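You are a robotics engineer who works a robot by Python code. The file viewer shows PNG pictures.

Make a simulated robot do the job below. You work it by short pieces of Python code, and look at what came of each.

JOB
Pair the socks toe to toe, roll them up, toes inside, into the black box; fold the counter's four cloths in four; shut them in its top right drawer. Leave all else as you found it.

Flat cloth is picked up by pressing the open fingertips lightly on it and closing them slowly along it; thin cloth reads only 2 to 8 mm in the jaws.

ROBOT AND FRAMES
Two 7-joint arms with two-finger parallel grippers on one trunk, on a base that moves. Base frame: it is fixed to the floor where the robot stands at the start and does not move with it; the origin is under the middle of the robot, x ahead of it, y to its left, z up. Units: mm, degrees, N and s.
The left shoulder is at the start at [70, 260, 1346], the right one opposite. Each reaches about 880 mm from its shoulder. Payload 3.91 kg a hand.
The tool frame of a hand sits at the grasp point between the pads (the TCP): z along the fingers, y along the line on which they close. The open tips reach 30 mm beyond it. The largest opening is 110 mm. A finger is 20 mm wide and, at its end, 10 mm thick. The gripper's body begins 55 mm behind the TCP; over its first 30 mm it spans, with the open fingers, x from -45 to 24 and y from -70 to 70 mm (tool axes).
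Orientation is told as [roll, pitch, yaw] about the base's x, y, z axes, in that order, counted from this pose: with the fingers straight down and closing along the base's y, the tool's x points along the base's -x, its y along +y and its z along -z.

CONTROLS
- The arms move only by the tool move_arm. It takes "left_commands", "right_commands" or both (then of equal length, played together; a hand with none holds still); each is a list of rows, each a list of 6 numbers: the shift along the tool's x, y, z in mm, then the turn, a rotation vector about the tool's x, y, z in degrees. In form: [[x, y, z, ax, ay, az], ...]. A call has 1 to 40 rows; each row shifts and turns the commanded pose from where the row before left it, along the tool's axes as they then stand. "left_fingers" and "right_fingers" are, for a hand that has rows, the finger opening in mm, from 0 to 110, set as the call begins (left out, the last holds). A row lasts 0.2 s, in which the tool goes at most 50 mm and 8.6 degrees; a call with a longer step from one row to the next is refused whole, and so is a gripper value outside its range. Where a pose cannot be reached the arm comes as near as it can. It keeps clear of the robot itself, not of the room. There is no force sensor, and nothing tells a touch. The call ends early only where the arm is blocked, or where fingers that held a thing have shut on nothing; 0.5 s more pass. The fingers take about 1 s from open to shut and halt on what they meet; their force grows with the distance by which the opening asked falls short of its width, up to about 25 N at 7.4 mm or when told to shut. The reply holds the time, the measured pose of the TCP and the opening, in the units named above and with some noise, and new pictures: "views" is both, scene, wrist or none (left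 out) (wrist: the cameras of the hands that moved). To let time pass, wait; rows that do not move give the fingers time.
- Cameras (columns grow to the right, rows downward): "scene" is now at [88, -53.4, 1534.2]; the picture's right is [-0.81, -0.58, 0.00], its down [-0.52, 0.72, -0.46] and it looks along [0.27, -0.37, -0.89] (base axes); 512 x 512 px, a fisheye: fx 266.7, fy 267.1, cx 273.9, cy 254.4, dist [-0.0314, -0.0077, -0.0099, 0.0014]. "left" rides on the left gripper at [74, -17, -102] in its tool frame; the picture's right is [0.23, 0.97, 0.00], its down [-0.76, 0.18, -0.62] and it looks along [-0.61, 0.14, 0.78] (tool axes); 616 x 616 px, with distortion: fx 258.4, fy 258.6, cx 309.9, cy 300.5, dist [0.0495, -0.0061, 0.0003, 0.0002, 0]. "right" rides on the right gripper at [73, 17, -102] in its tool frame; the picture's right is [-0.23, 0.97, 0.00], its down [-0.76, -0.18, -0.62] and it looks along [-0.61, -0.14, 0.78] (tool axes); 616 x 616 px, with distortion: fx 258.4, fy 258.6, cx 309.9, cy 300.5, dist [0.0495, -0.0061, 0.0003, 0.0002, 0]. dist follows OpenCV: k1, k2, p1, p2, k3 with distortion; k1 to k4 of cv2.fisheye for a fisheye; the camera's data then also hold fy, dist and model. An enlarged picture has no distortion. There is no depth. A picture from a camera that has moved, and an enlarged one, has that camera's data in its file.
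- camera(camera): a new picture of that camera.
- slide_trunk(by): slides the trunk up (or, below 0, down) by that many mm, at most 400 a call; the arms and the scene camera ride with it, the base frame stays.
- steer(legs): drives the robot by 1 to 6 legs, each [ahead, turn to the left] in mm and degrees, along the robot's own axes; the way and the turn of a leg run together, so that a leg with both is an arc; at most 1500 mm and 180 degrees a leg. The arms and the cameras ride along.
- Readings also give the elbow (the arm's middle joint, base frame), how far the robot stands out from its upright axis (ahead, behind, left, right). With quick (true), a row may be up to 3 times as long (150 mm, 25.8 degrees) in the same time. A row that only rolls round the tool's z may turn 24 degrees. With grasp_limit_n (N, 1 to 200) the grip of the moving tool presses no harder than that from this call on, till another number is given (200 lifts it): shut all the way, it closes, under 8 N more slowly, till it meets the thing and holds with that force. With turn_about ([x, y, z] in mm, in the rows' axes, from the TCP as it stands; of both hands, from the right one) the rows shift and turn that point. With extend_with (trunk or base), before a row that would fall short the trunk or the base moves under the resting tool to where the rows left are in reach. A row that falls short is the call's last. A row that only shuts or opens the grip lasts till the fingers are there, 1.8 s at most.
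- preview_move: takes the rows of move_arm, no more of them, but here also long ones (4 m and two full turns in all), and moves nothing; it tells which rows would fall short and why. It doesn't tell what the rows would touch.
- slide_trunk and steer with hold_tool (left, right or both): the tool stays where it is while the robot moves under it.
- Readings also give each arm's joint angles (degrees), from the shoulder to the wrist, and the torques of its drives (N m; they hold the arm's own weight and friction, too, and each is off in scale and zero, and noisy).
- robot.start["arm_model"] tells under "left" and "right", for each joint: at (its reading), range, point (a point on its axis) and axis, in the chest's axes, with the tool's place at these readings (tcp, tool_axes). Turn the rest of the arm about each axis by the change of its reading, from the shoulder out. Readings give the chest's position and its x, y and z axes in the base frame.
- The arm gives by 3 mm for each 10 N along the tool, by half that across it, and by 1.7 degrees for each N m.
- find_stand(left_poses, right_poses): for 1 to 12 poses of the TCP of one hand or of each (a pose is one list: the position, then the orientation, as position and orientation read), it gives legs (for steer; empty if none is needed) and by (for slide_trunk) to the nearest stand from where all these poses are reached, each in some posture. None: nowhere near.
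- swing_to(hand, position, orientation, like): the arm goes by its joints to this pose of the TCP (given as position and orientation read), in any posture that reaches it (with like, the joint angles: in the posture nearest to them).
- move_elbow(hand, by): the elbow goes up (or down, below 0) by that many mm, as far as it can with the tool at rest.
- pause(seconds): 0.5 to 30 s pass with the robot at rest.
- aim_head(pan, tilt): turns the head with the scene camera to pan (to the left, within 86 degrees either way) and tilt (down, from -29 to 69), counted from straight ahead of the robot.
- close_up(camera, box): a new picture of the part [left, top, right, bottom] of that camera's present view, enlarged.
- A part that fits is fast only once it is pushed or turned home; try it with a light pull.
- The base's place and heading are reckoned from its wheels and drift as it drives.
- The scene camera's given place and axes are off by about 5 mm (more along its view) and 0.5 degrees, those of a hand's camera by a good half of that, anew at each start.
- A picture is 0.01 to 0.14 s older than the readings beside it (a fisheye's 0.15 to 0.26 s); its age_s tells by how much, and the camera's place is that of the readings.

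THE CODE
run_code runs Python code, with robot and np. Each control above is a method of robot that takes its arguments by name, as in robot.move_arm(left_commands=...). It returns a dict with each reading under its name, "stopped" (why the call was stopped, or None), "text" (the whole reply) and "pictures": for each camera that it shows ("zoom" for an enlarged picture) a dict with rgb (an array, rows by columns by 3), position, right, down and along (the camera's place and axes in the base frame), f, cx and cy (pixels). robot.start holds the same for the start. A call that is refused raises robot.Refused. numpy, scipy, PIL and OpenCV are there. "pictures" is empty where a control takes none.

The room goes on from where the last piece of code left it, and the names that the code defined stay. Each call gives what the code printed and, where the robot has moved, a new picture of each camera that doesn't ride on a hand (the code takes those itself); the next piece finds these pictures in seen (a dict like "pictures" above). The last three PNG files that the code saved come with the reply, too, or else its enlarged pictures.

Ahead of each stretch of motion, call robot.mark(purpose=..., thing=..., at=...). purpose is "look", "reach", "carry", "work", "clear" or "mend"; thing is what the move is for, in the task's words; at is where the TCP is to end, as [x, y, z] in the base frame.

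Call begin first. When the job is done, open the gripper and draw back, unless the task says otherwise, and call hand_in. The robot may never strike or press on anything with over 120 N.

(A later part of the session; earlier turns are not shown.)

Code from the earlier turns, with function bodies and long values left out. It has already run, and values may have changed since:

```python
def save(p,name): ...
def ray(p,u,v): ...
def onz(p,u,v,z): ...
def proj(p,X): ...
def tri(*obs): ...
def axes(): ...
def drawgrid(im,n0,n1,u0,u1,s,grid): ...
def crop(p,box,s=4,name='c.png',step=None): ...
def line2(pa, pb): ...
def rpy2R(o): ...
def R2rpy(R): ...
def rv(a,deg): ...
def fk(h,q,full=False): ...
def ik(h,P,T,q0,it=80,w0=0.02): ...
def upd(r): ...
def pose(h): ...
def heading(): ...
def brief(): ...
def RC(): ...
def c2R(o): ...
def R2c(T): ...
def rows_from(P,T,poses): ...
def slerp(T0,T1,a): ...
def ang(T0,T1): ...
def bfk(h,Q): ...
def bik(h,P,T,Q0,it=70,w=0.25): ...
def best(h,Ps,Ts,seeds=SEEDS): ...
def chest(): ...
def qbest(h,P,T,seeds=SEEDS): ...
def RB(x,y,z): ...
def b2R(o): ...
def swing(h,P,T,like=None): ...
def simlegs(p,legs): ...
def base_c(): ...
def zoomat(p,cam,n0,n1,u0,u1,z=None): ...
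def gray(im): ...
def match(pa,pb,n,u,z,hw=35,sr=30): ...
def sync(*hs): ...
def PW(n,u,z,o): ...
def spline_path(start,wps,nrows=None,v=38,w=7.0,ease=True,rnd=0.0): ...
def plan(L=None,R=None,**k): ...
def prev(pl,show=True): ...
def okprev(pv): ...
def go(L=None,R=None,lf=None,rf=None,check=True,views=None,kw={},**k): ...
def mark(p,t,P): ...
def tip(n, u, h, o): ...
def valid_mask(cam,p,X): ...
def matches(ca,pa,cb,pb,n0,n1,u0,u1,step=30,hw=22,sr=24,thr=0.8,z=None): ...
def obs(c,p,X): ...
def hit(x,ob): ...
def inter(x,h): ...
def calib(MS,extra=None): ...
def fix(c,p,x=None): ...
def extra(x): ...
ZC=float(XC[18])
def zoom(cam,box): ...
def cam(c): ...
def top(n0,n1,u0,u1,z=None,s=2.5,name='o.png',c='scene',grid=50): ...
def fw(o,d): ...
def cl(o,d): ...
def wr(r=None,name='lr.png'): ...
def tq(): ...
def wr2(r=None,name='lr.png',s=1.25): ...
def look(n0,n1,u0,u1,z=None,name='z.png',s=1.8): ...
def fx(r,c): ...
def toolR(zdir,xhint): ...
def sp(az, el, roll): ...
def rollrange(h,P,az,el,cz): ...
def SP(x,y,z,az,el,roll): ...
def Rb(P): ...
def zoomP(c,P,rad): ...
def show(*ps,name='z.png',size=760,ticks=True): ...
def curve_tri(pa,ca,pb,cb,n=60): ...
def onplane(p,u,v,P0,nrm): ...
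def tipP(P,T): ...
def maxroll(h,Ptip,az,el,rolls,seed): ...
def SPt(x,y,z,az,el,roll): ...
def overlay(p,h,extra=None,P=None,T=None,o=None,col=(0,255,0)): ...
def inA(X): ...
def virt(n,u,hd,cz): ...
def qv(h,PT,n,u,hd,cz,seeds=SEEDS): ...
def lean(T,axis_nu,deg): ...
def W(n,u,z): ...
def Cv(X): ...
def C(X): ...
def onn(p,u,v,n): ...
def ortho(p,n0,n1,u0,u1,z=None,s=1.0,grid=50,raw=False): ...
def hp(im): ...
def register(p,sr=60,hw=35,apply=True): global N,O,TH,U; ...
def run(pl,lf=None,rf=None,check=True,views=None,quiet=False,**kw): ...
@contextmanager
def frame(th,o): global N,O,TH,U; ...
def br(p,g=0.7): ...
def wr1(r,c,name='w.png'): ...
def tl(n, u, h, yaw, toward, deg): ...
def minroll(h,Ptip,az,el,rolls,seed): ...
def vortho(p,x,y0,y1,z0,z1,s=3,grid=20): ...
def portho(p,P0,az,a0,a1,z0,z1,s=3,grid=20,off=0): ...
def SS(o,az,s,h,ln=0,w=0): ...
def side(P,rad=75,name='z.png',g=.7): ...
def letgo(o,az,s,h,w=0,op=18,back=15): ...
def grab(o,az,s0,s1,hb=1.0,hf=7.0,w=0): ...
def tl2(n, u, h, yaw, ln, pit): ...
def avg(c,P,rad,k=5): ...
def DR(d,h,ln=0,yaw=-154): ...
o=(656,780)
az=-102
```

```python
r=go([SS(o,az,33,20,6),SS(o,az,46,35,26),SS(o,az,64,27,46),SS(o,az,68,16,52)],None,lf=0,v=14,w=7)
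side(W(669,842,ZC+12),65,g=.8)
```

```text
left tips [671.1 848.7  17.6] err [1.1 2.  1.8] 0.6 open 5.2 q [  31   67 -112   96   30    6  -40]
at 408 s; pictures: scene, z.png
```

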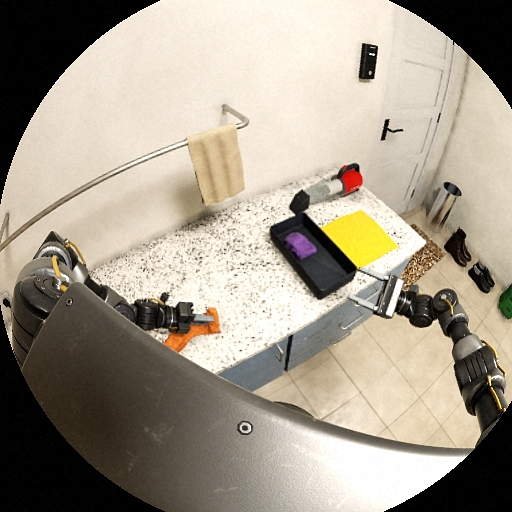

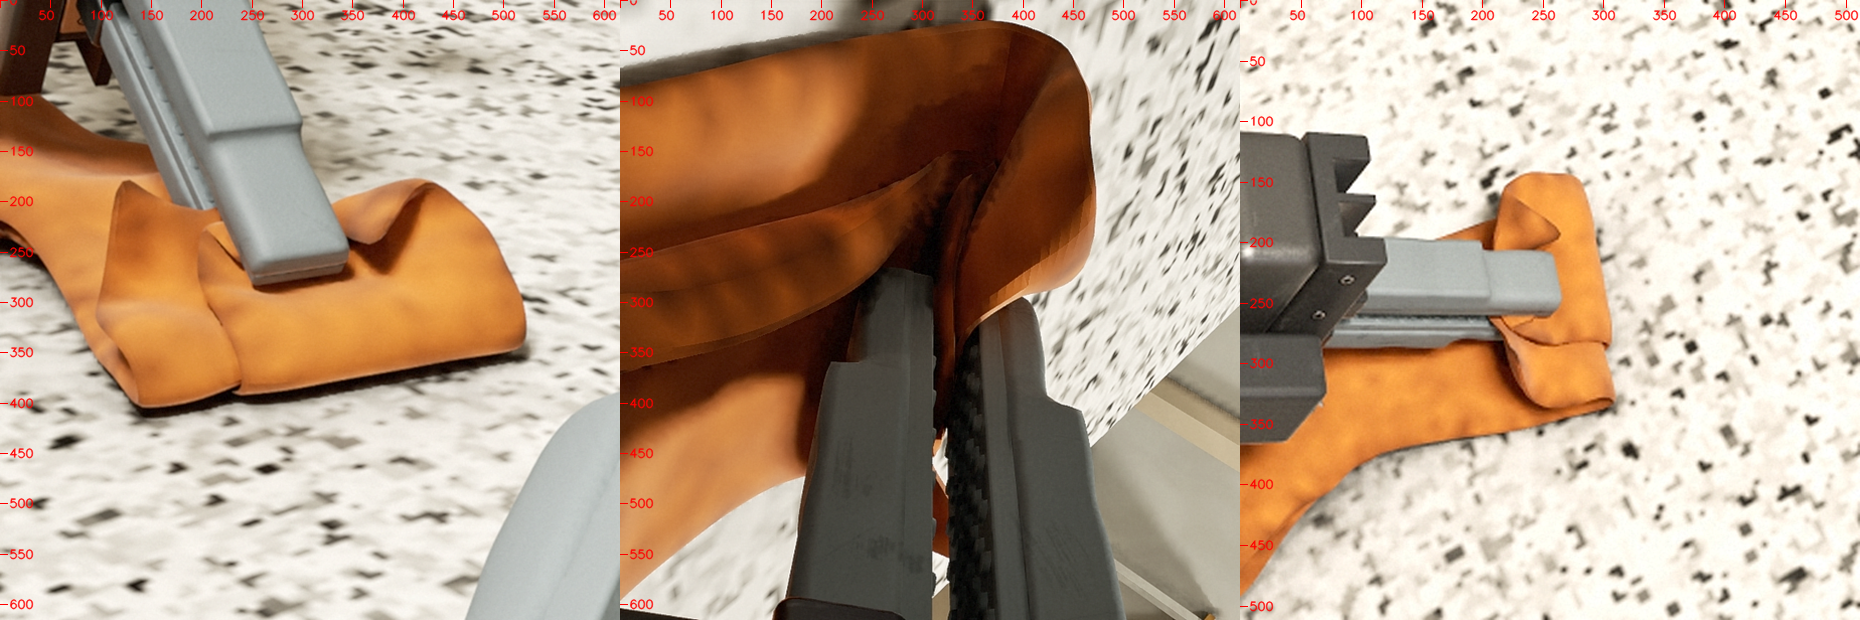

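```python
r=go(SS(o,az,70,20,52),None,lf=17,nrows=2)
r=go([SS(o,az,92,35,50),SS(o,az,88,60,30),SS(o,az,62,56,0)],None,v=20,w=8)
z=top(580,780,780,1060,z=ZC+10,s=3.2)
side(W(669,850,ZC+12),65,g=.8)
```

```text
left tips [670.5 850.4  21.8] err [0.1 1.8 1.9] 0.5 open 17.2 q [  31   68 -112   97   30    7  -40]
  left tips [669.2 842.6  57.5] err [0.2 1.9 1.5] 0.1 open 17.2 q [  66   54 -111  114  -57  -29    8]
at 413 s; pictures: scene, o.png, z.png
```

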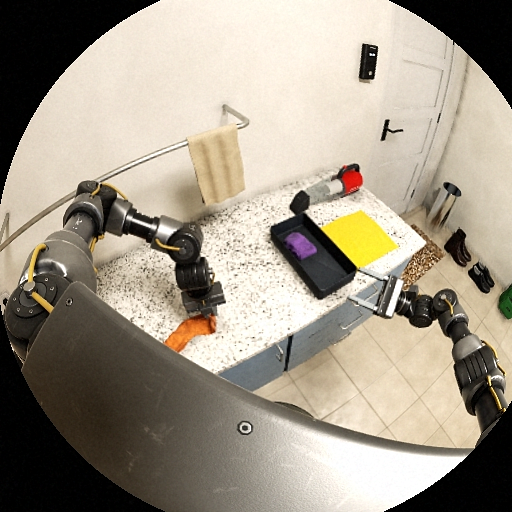

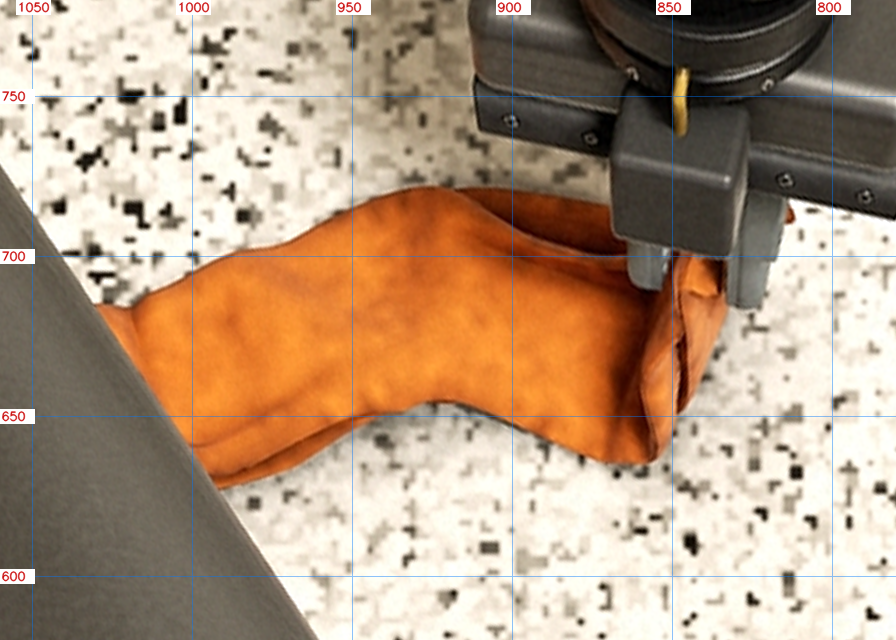

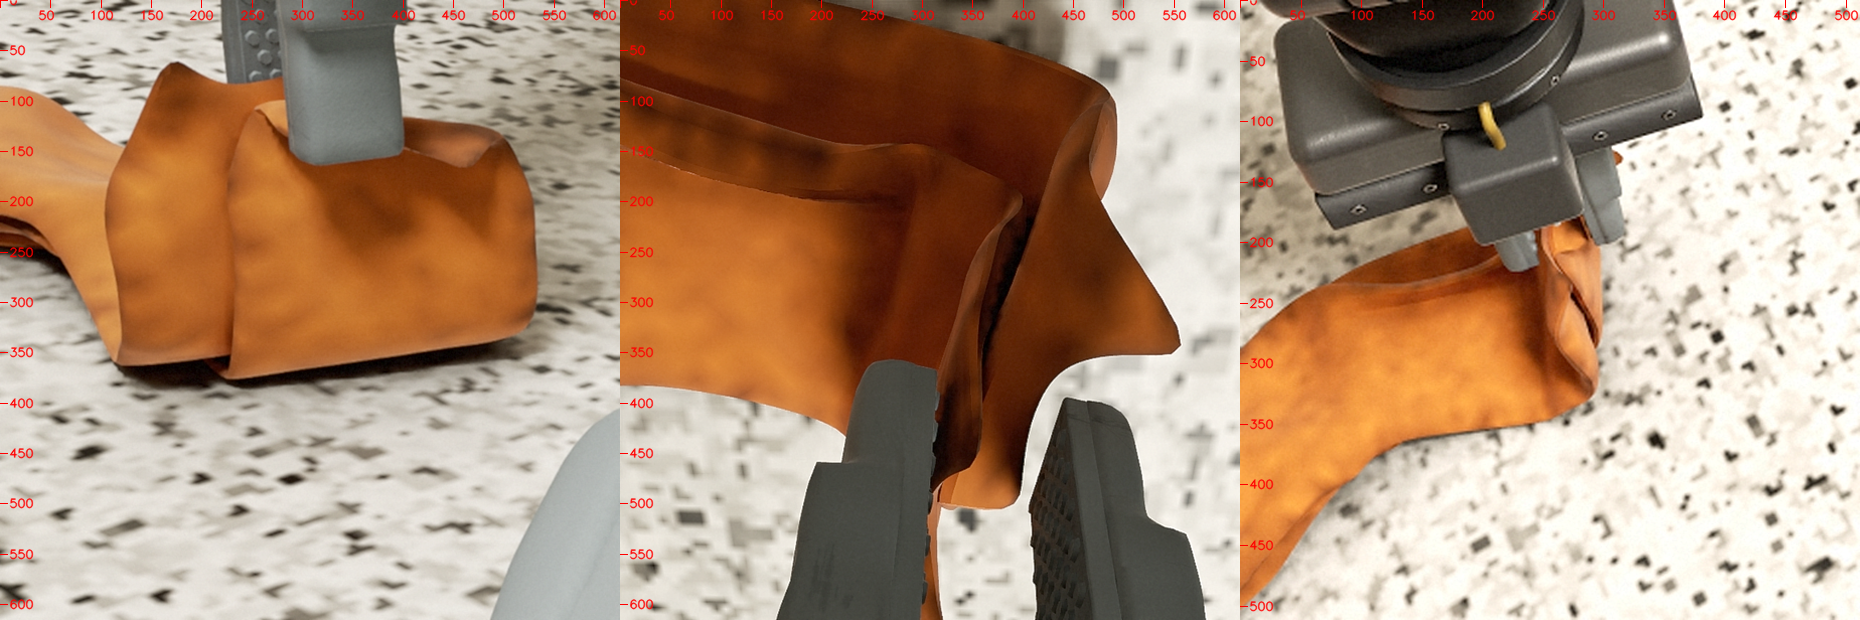

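```python
r=go([SS(o,az,61,38,0)],None,nrows=2)
r=go([SS(o,az,61,38,0)],None,lf=0,nrows=1,kw=dict(grasp_limit_n=20))
r=go([SS(o,az,62,34,22),SS(o,az,66,24,42),SS(o,az,66,14,54)],None,v=14,w=7)
side(W(669,845,ZC+12),65,g=.8,name='a.png')
r=go(SS(o,az,68,16,54),None,lf=14,nrows=2)
r=go([SS(o,az,92,24,54),SS(o,az,108,36,50),SS(o,az,104,64,28),SS(o,az,60,62,0)],None,v=20,w=8)
z=top(580,780,780,1060,z=ZC+10,s=3.2)
side(W(669,850,ZC+12),65,g=.8)
```

```text
left tips [669.  841.9  39.5] err [0.3 2.  1.5] 0.3 open 17.2 q [  64   53 -111  111  -54  -29    6]
  left tips [668.8 841.5  39.2] err [0.1 1.7 1.2] 0.2 open 4.4 q [  64   53 -111  111  -54  -29    6]
  left tips [670.3 846.3  16.1] err [0.8 1.7 2.1] 0.5 open 4.0 q [  27   66 -108   94   32    9  -40]
  left tips [670.2 848.5  17.9] err [0.3 1.9 1.9] 0.4 open 13.6 q [  29   66 -111   94   33    9  -40]
  left tips [669.4 840.3  64.3] err [0.7 1.4 2.3] 0.6 open 14.0 q [  66   54 -109  116  -60  -29    9]
at 425 s; pictures: scene, a.png, o.png, z.png
```

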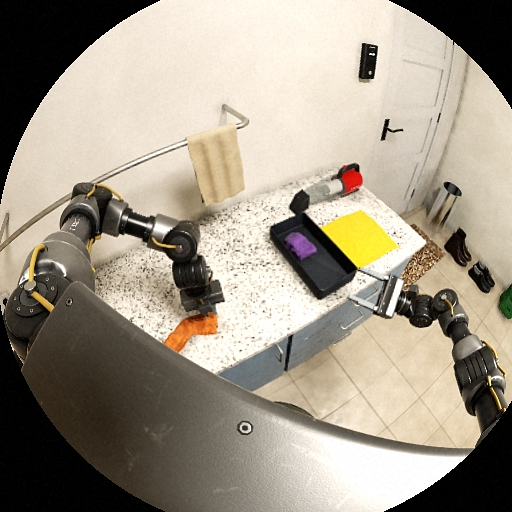

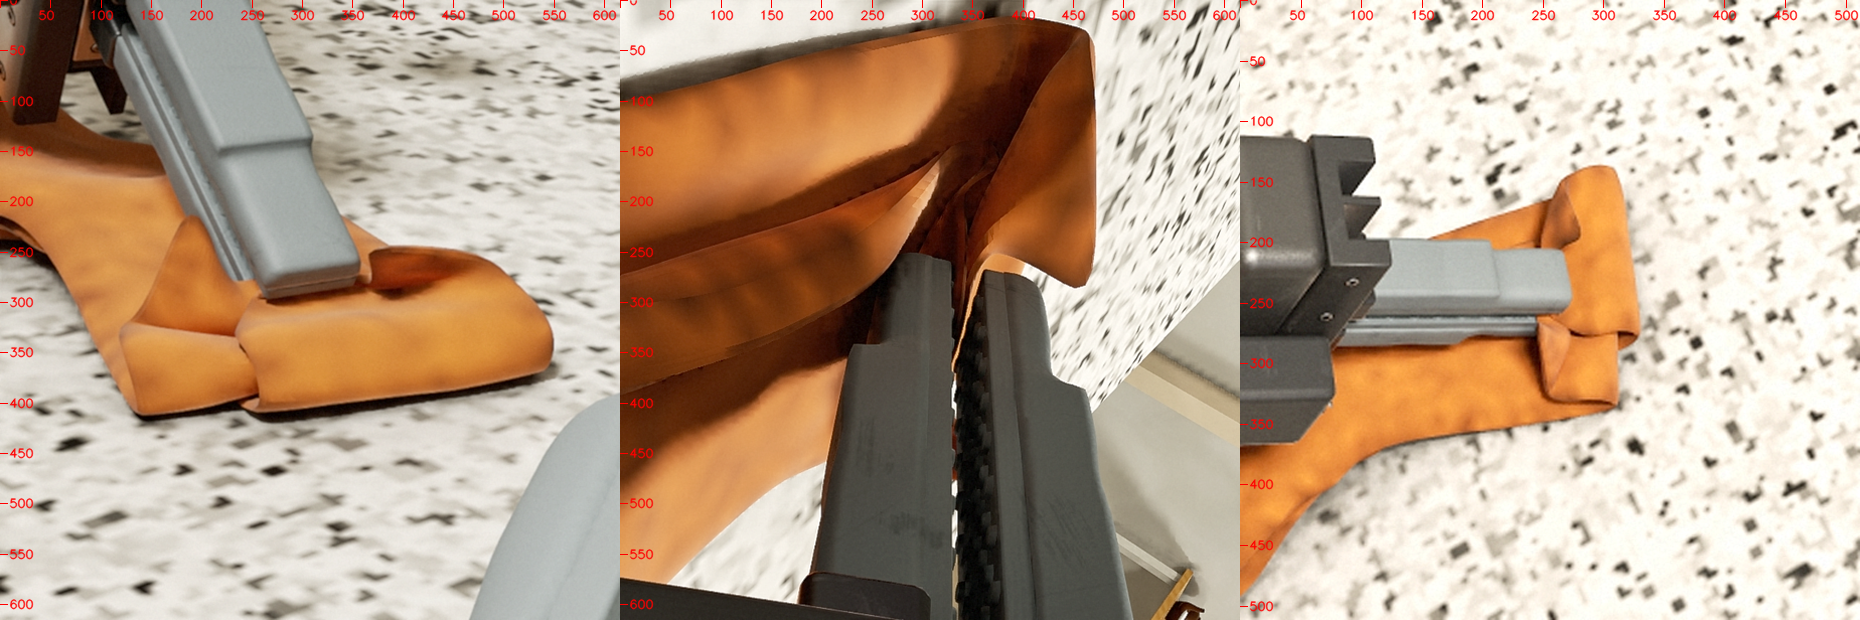

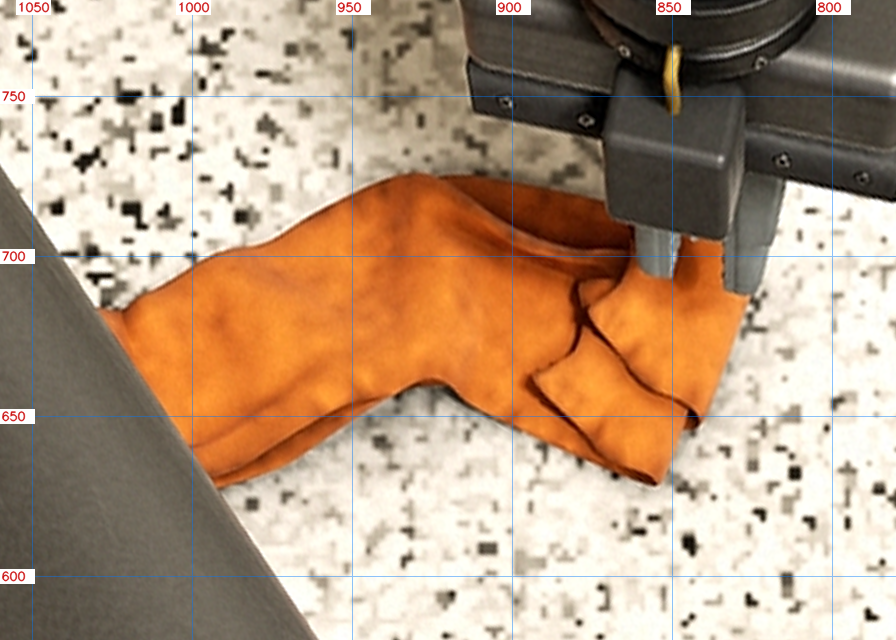

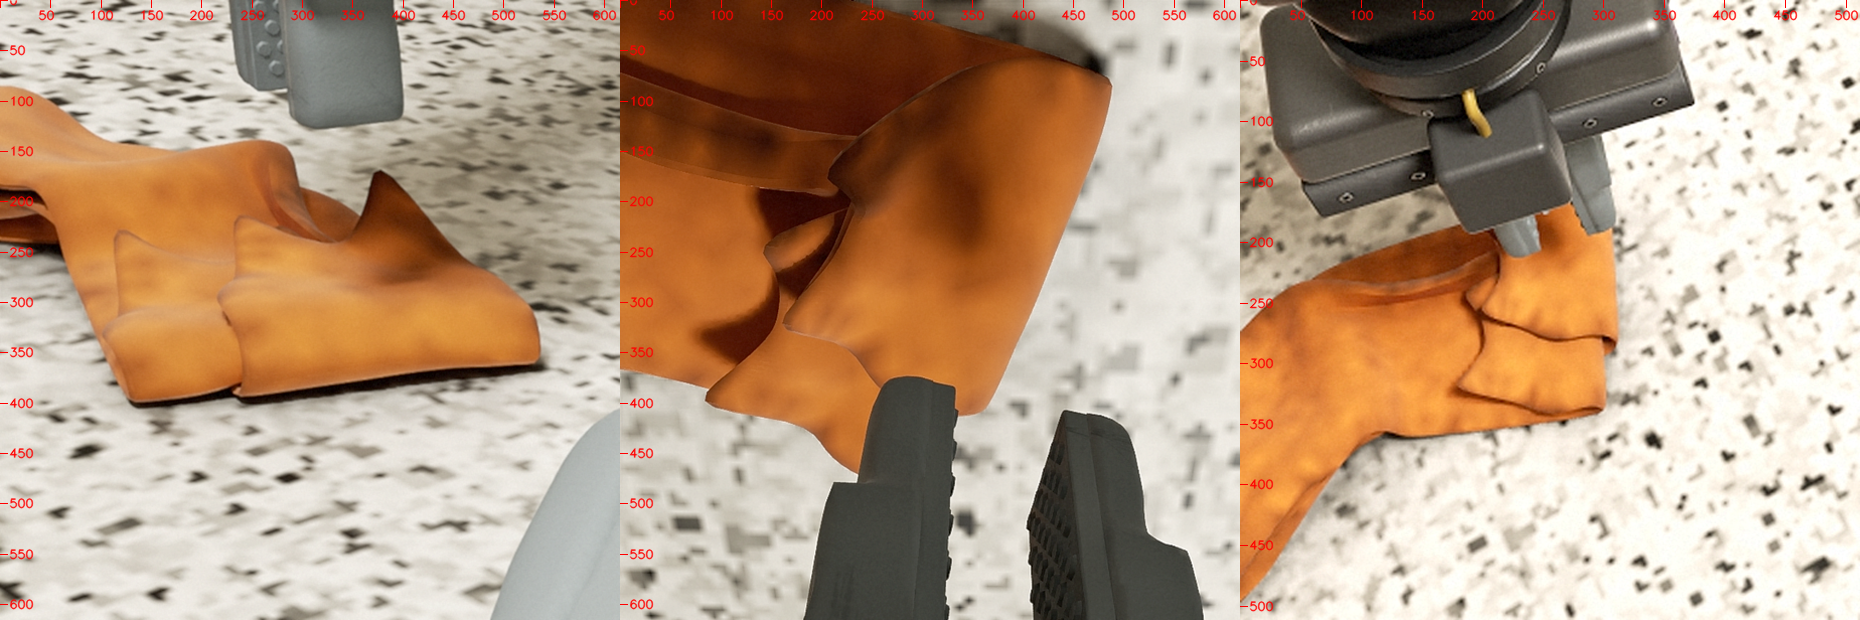

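```python
o=(668,836); az=-112
def PP(n,u,h,az,ln): return tl(n,u,h,az-90,az,ln)
mark('work','orange sock pair',PP(681,908,21,-82,52))
r=grab(o,az,-10,31,hb=-0.3,hf=6.5)
side(W(677,860,ZC+12),65,g=.8,name='a.png')
r=go([PP(678,862,26,-110,8),PP(680,880,43,-100,27),PP(682,903,33,-87,46),PP(681,908,21,-82,53)],None,v=14,w=7)
side(W(681,905,ZC+15),65,g=.8)
```

```text
left tips [671.8 847.9   4.5] err [-0.1  2.1  1.4] 0.3 open 40.8 q [  61   46 -112  103  -60  -29   -1]
  left tips [677.4 861.3   7.3] err [0.1 1.9 1.8] 0.4 open 6.4 q [  60   51 -111  106  -54  -29   -7]
  left tips [681.2 910.2  22.8] err [0.3 2.1 2. ] 0.5 open 6.4 q [  17   67 -112   99   53   -4  -36]
at 430 s; pictures: scene, a.png, z.png
```

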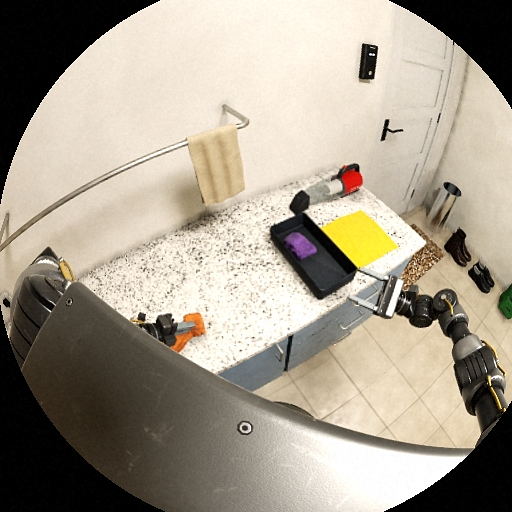

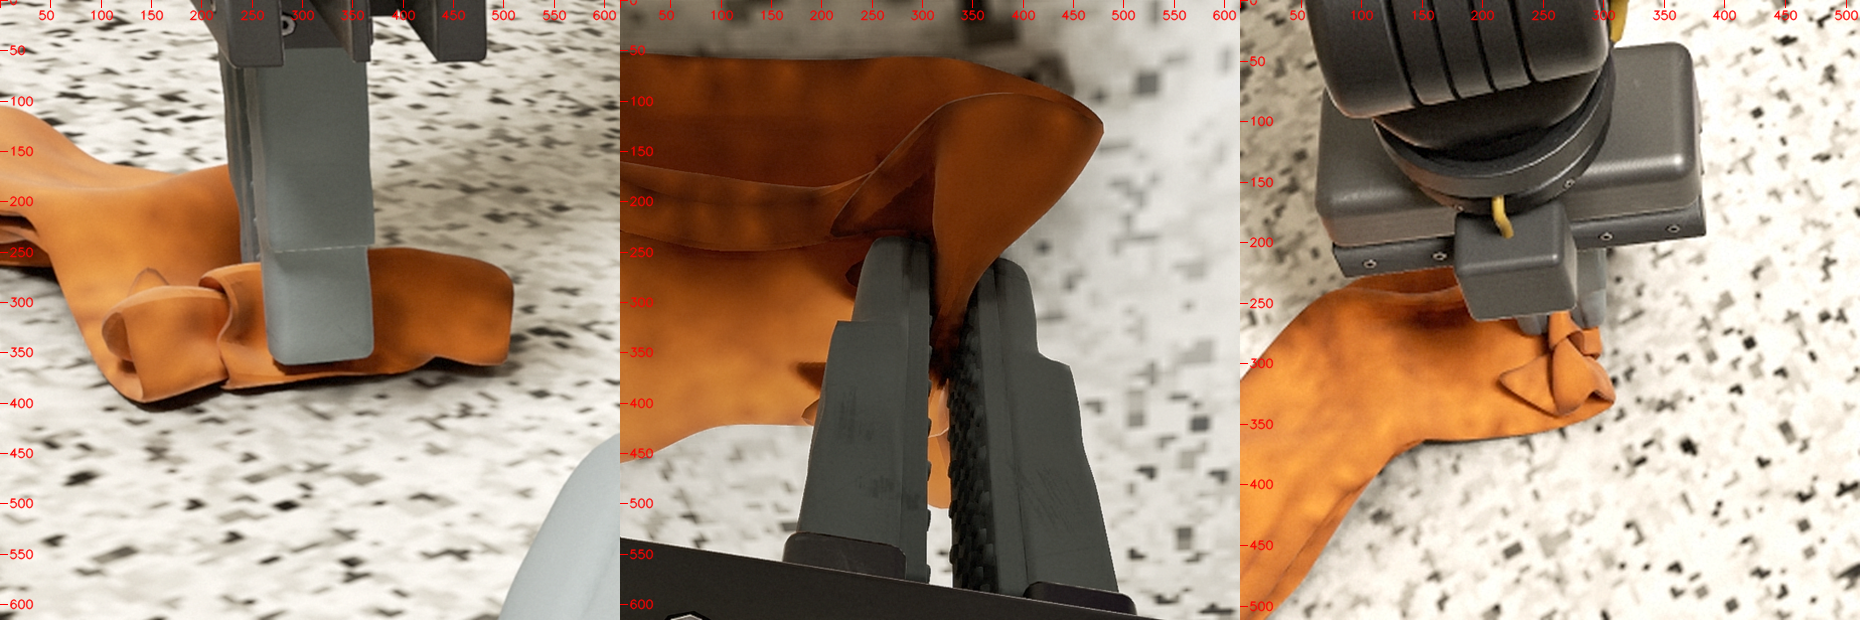

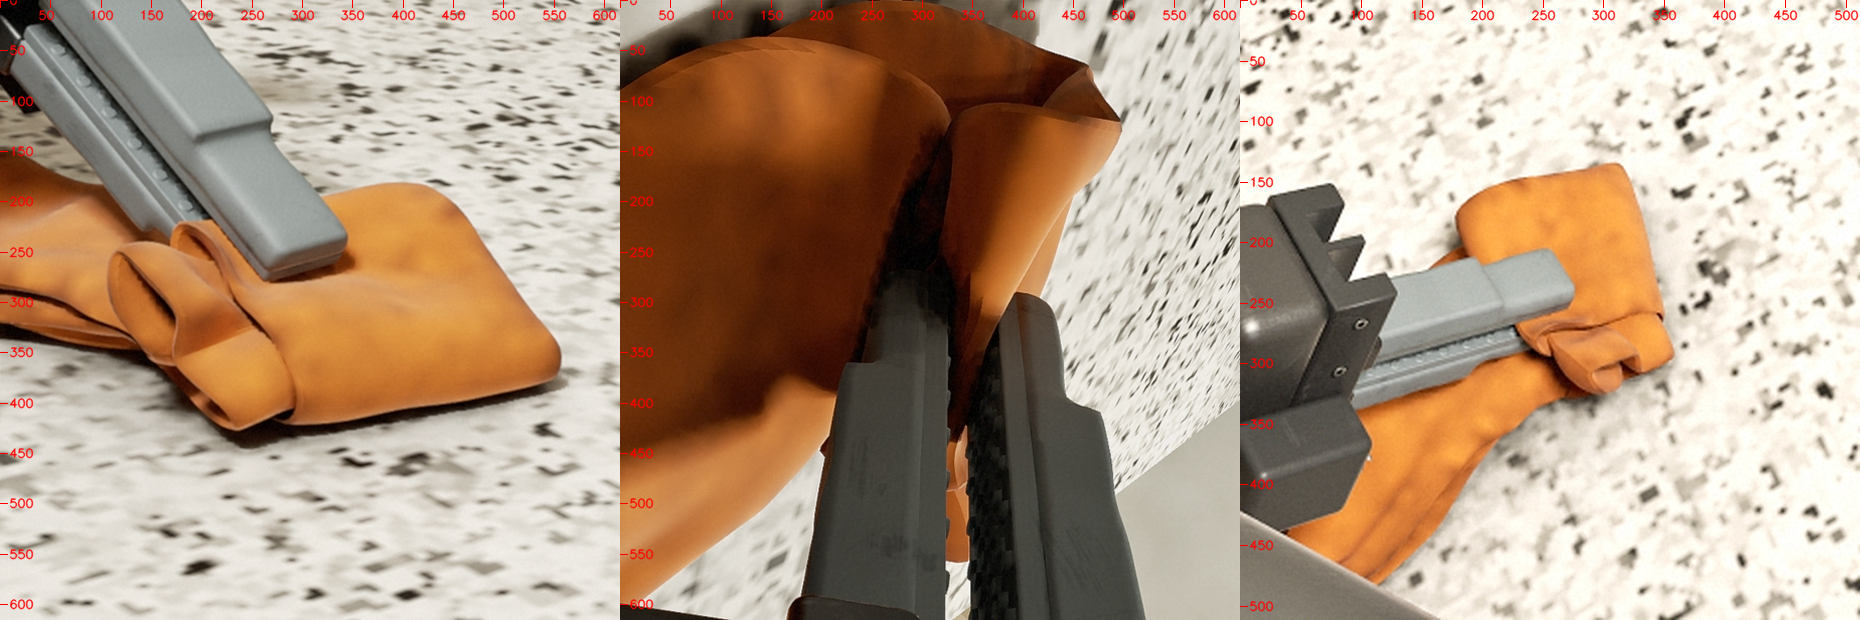

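```python
o=(681,908); az=-82
r=go(SS(o,az,3,25,53),None,lf=19,nrows=2)
r=go([SS(o,az,24,35,53),SS(o,az,38,48,48),SS(o,az,32,72,26),SS(o,az,-12,68,0)],None,v=20,w=8)
z=top(580,780,820,1060,z=ZC+12,s=3.4)
side(W(681,910,ZC+15),65,g=.8)
```

```text
left tips [680.8 912.7  27.2] err [0.3 1.7 2.3] 0.4 open 19.2 q [  17   68 -113  100   53   -4  -37]
  left tips [683.5 898.1  70.2] err [0.7 2.  2.2] 0.3 open 19.2 q [  58   65 -103  120  -58  -31   21]
at 434 s; pictures: scene, o.png, z.png
```

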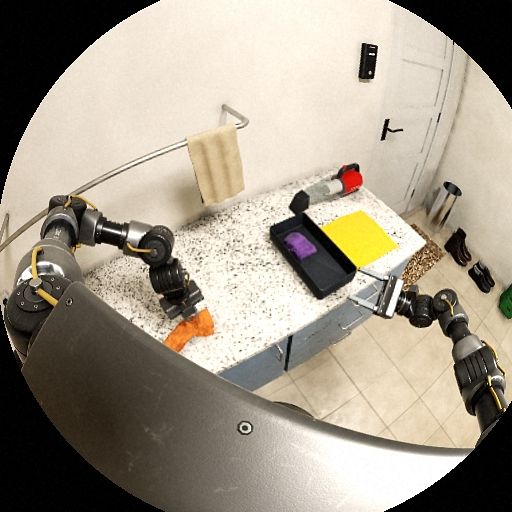

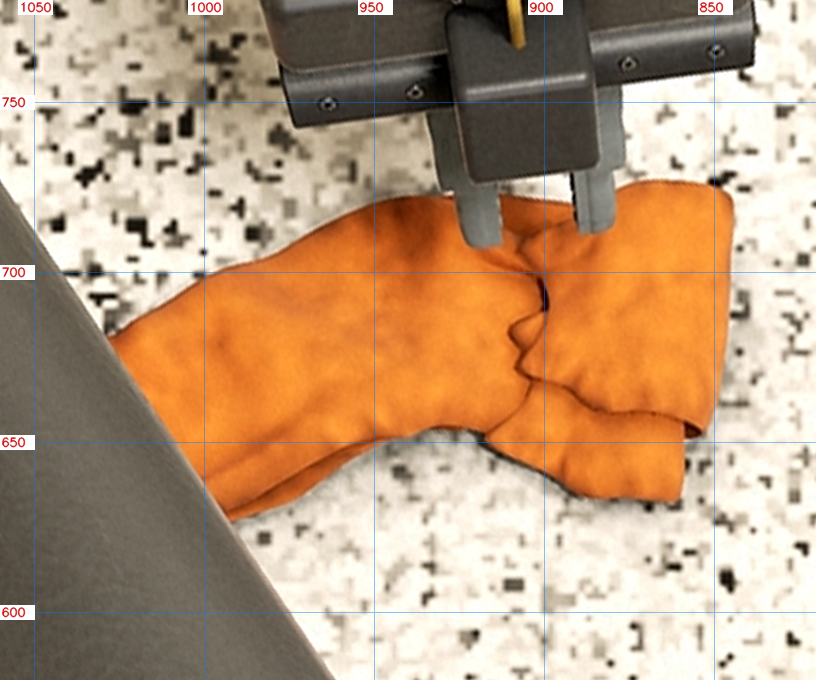

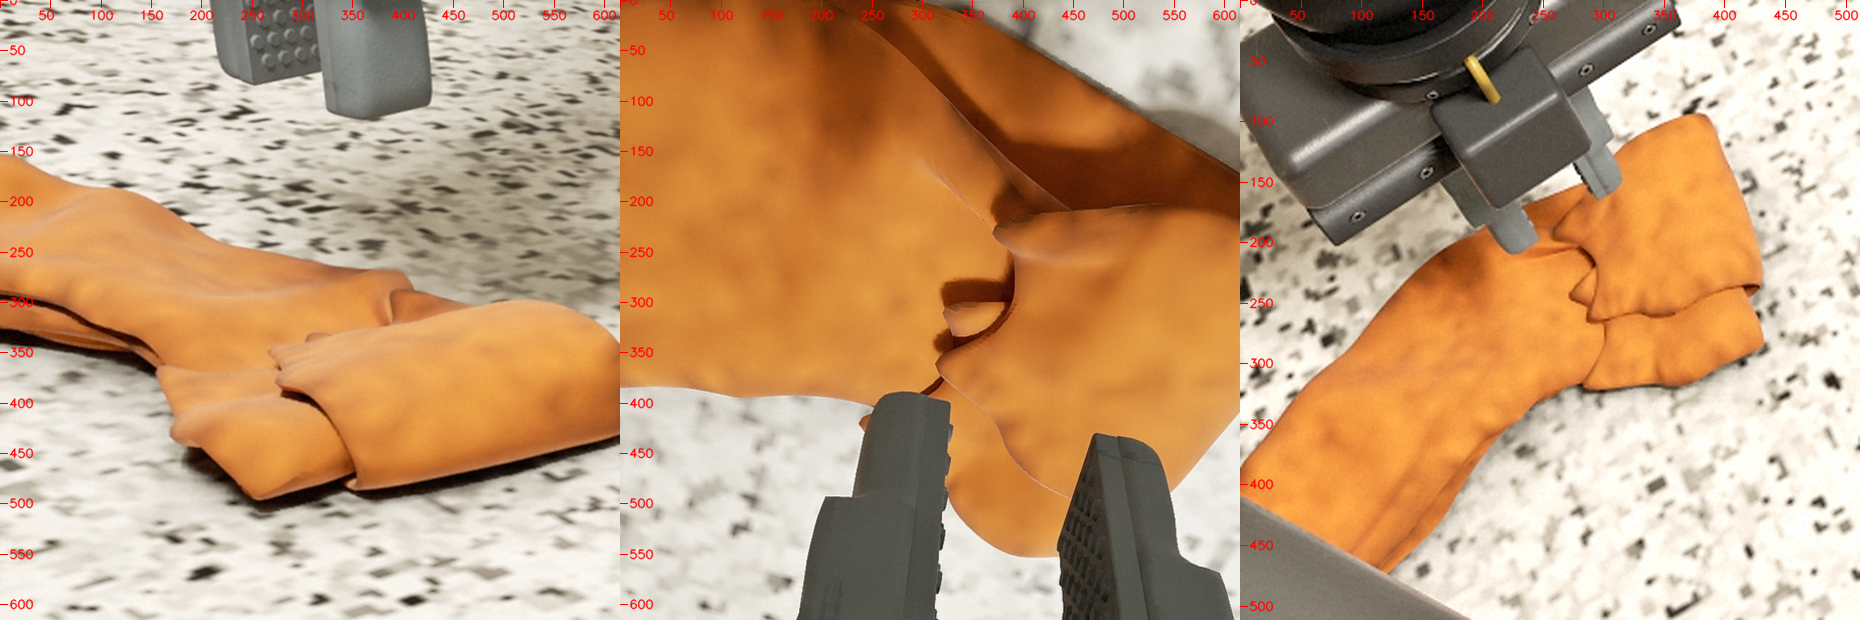

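```python
o=(675,850); az=-97
mark('work','orange sock pair',PP(680,942,22,-76,53))
r=grab(o,az,-10,25,hb=-0.3,hf=6.0)
r=go([PP(677,876,28,-96,4),PP(680,895,50,-92,14)],None,v=14,w=7)
side(W(680,895,ZC+25),65,g=.8,name='a.png')
r=go([PP(681,922,44,-84,34),PP(679,938,32,-78,48),PP(678,942,22,-76,53)],None,v=14,w=7)
side(W(681,935,ZC+15),65,g=.8)
```

```text
left tips [675.8 859.2   5.4] err [-0.2  1.5  2.5] 0.5 open 35.2 q [  57   49 -105  102  -63  -28   10]
  left tips [677.4 870.4   8. ] err [-0.   1.4  2.9] 0.4 open 6.4 q [  55   53 -104  106  -57  -30    6]
  left tips [680.2 896.9  52.2] err [0.3 1.7 2.3] 0.5 open 6.4 q [  47   73 -102  119  -28  -32  -12]
  left tips [678.  944.3  24.8] err [0.2 2.2 3. ] 0.6 open 6.0 q [  10   68 -111  100   60   -7  -36]
at 441 s; pictures: scene, a.png, z.png
```

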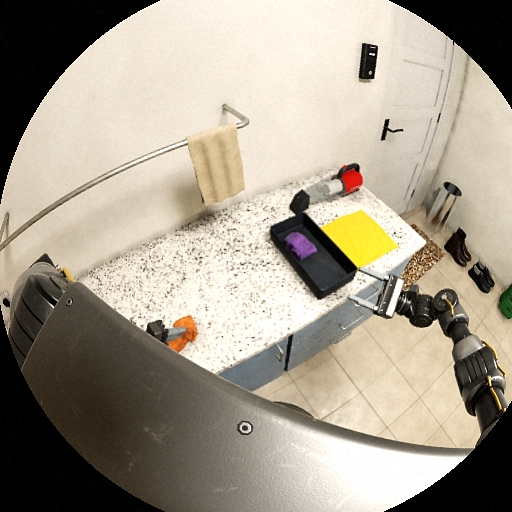

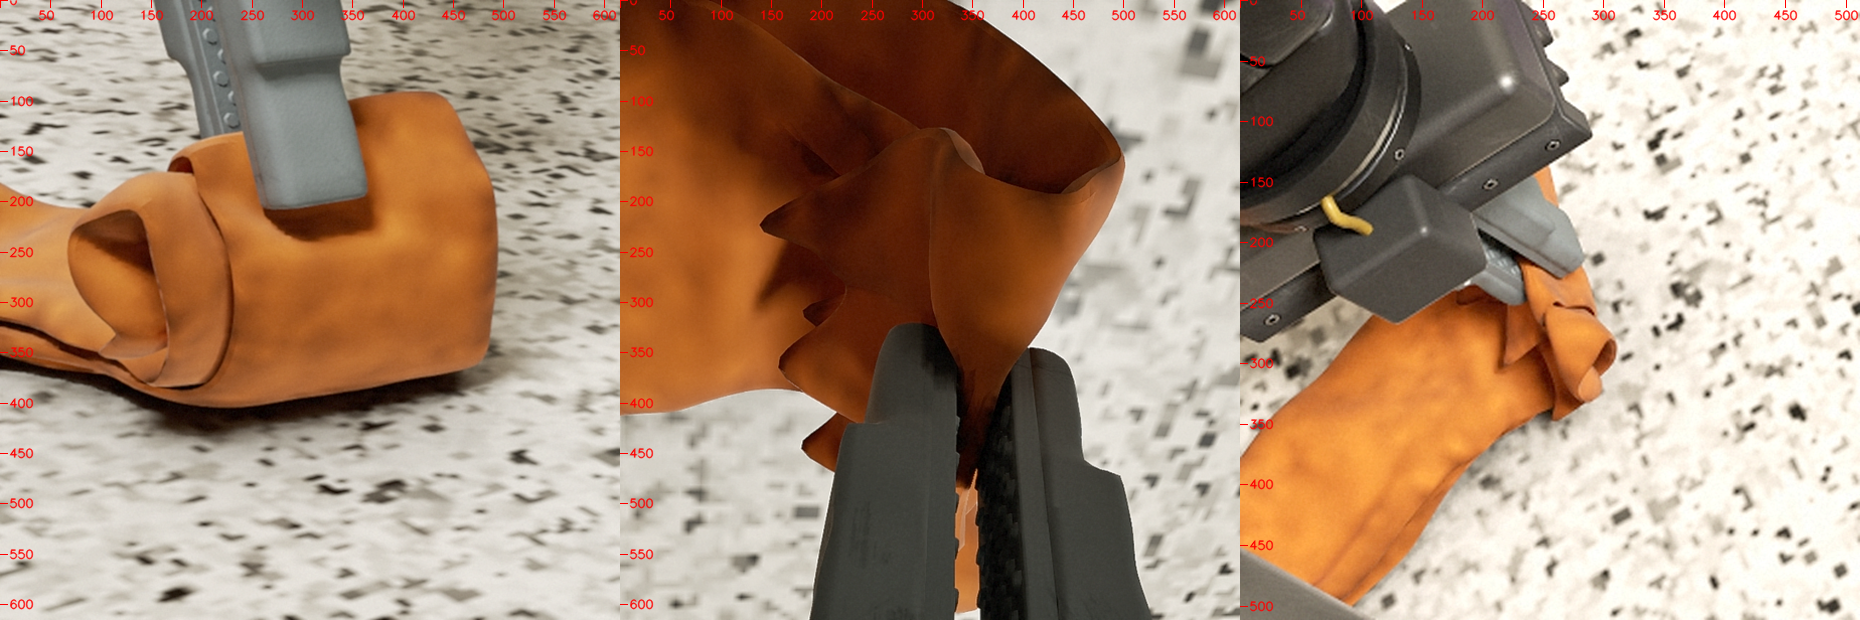

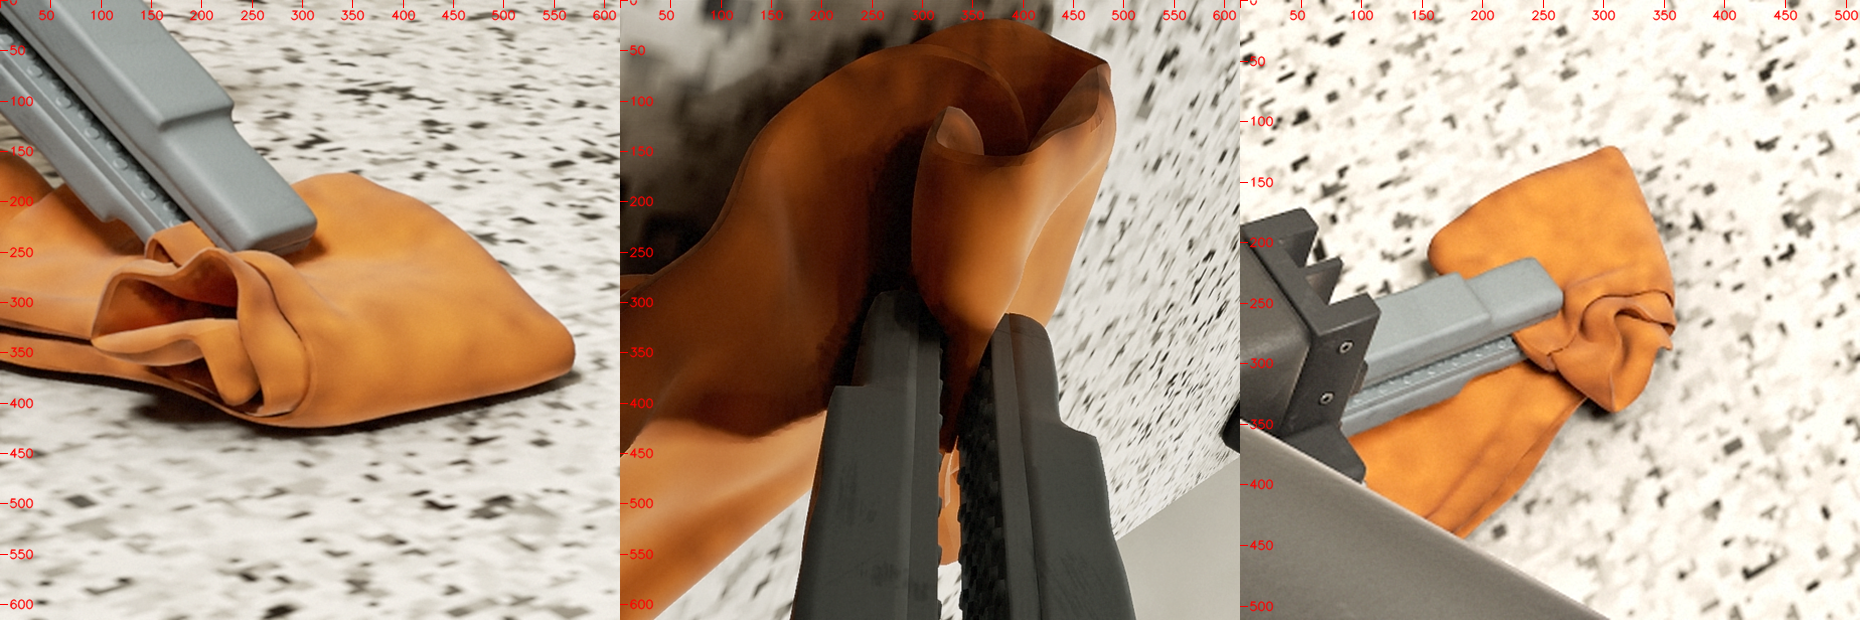

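```python
o=(678,942); az=-76
r=go(SS(o,az,4,24,53),None,lf=17,nrows=2)
r=go([SS(o,az,24,33,53),SS(o,az,38,46,48),SS(o,az,32,72,26),SS(o,az,-14,70,0)],None,v=20,w=8)
z=top(580,780,820,1060,z=ZC+15,s=3.4)
side(W(681,935,ZC+15),75,g=.8)
```

```text
left tips [677.4 948.   26.1] err [0.5 2.1 2.2] 0.5 open 17.2 q [  10   68 -111  100   61   -6  -36]
  left tips [681.9 929.9  72.3] err [0.5 1.3 2.3] 0.6 open 17.2 q [ 53  70 -98 122 -57 -32  23]
at 444 s; pictures: scene, o.png, z.png
```

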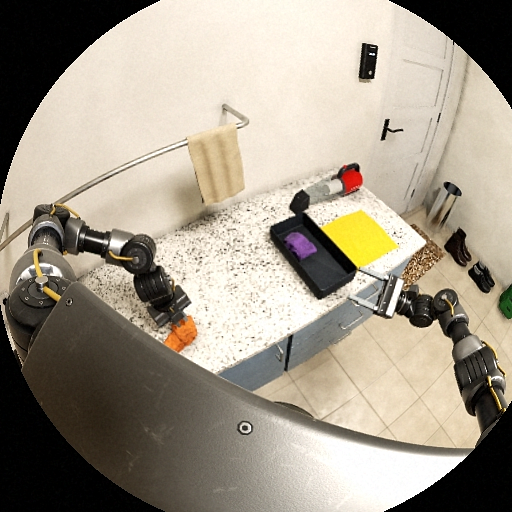

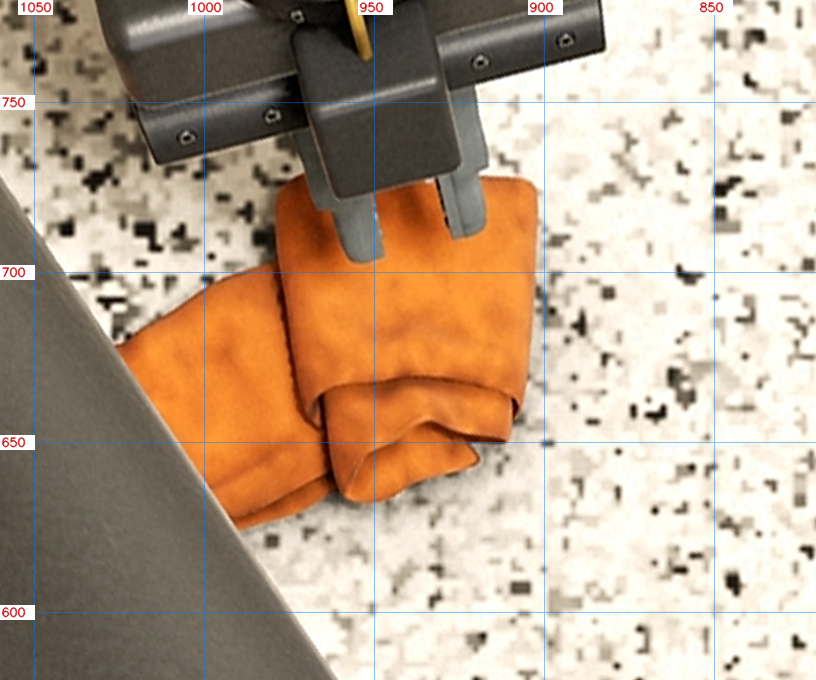

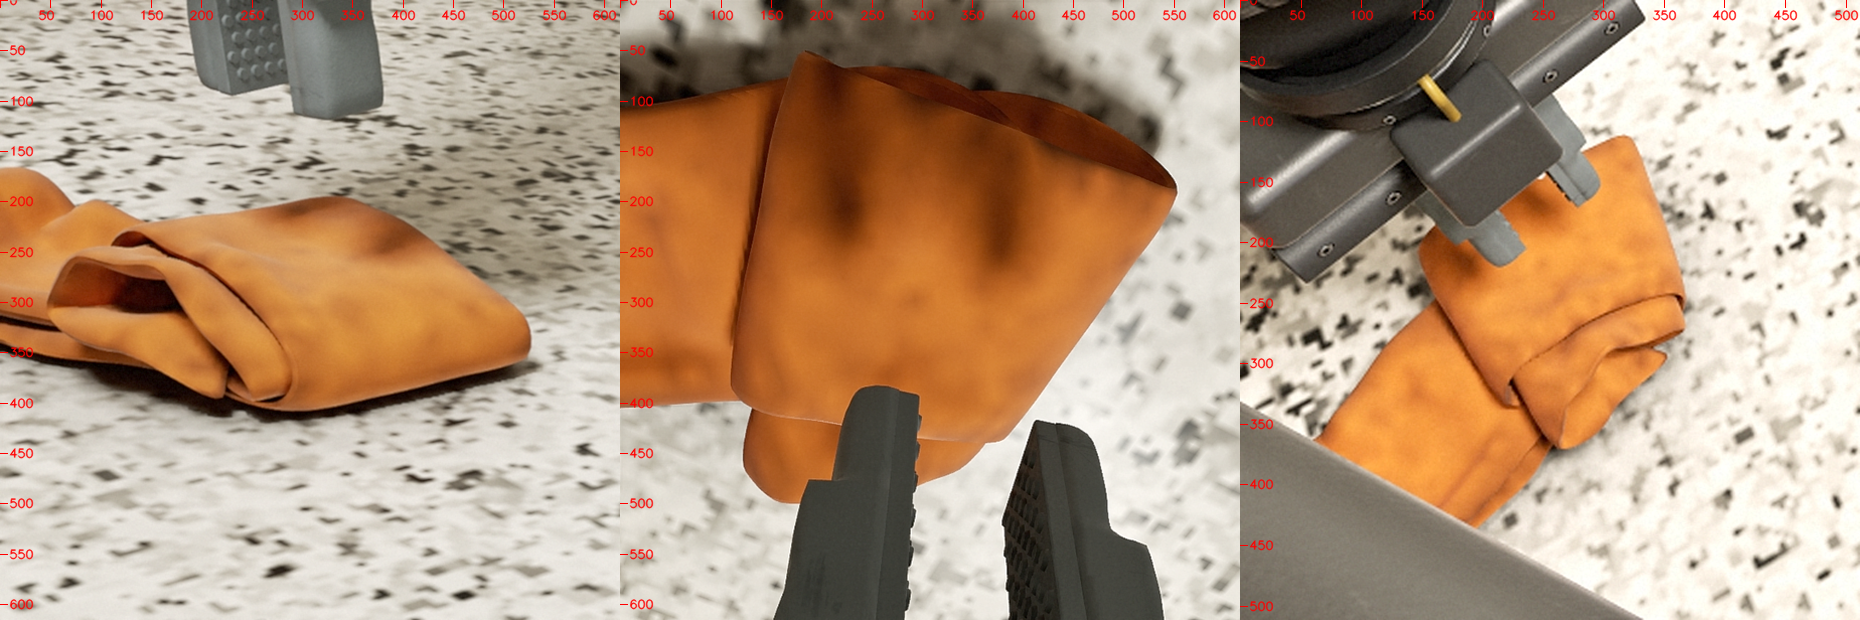

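```python
o=(682,906); az=-93
mark('work','orange sock pair',PP(660,1008,27,-70,53))
r=grab(o,az,-10,29,hb=-0.3,hf=8.0)
r=go([PP(682,938,32,-90,5),PP(678,960,54,-84,16),PP(668,988,50,-76,35),PP(662,1004,37,-72,48),PP(660,1008,27,-70,53)],None,v=15,w=7)
side(W(662,1003,ZC+18),70,g=.8)
```

```text
left tips [682.4 917.9   6.6] err [-0.1  2.2  2.7] 0.5 open 39.2 q [  51   56 -101  106  -63  -30   10]
  left tips [683.6 931.5  10.2] err [0.5 2.3 3.2] 0.4 open 7.6 q [  49   62 -100  110  -55  -32    3]
  left tips [ 660.7 1010.4   30. ] err [0.8 2.4 3.2] 0.5 open 6.8 q [   0   66 -112   99   74   -6  -36]
at 451 s; pictures: scene, z.png
```

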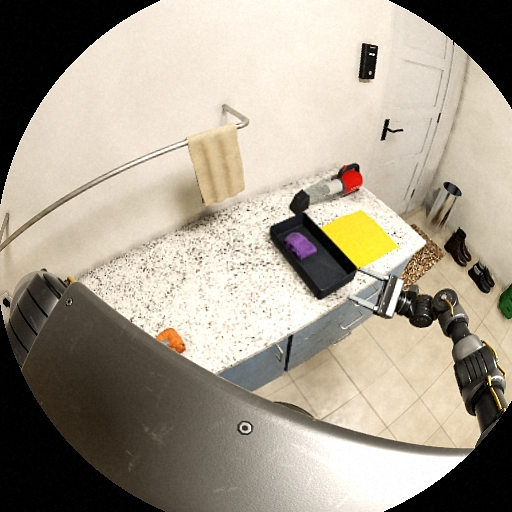

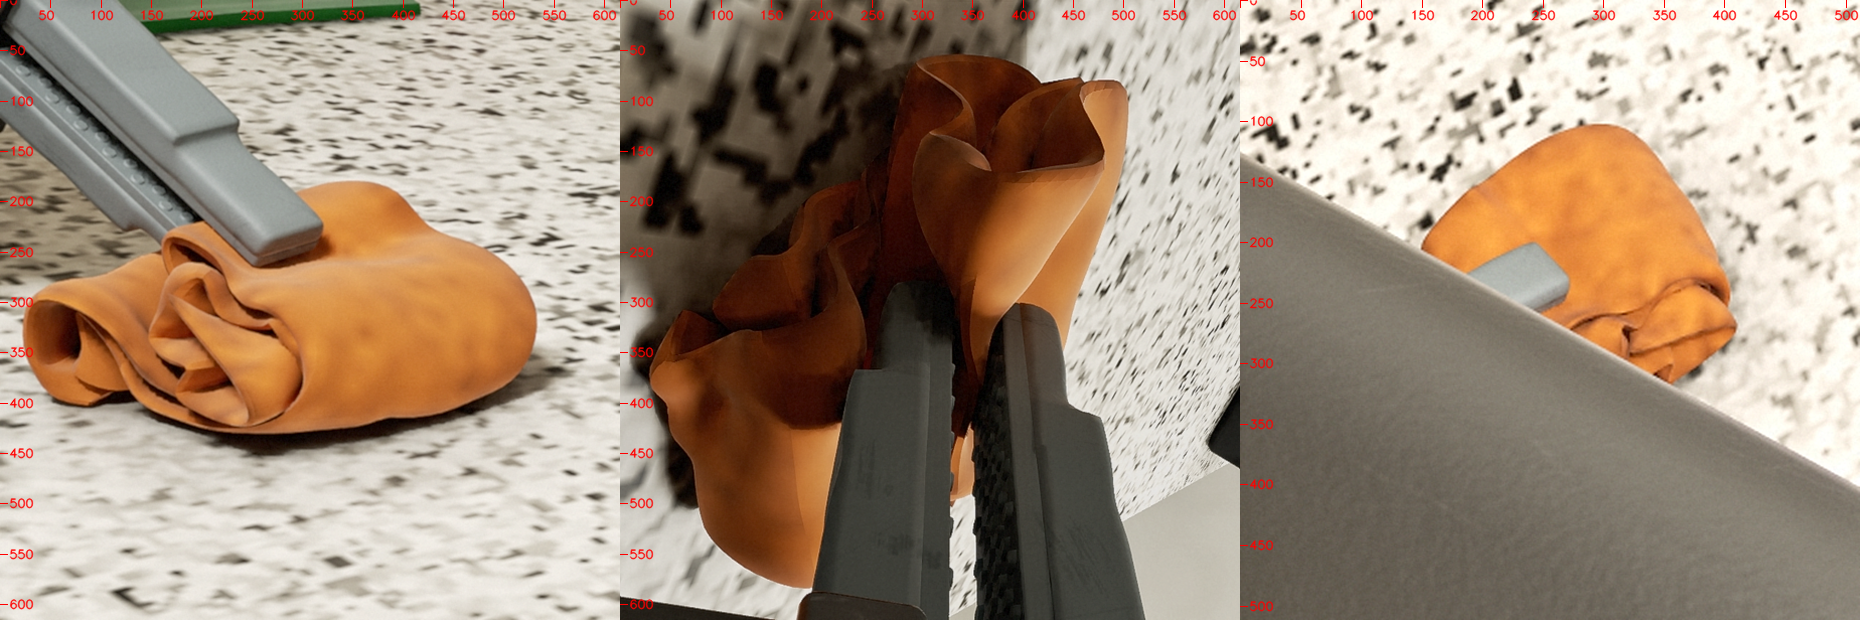

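```python
o=(660,1008); az=-70
r=go(SS(o,az,4,29,53),None,lf=18,nrows=2)
r=go([SS(o,az,22,39,51),SS(o,az,35,52,45),SS(o,az,28,78,24),SS(o,az,-16,76,0)],None,v=20,w=8)
side(W(660,1010,ZC+18),80,g=.8)
pl_=cam('left'); im=ortho(zoomP('left',W(660,1015,ZC+15),100),590,750,930,1100,ZC+20,4.5,25); save(im,'o.png')
```

```text
left tips [ 659.1 1014.    31.7] err [0.6 2.1 2.9] 0.6 open 17.6 q [  -4   67 -107   99   72   -5  -37]
  left tips [666.1 994.8  78.8] err [0.6 1.8 2.8] 0.3 open 17.6 q [ 34  79 -86 128 -51 -37  21]
at 454 s; pictures: scene, z.png, o.png
```

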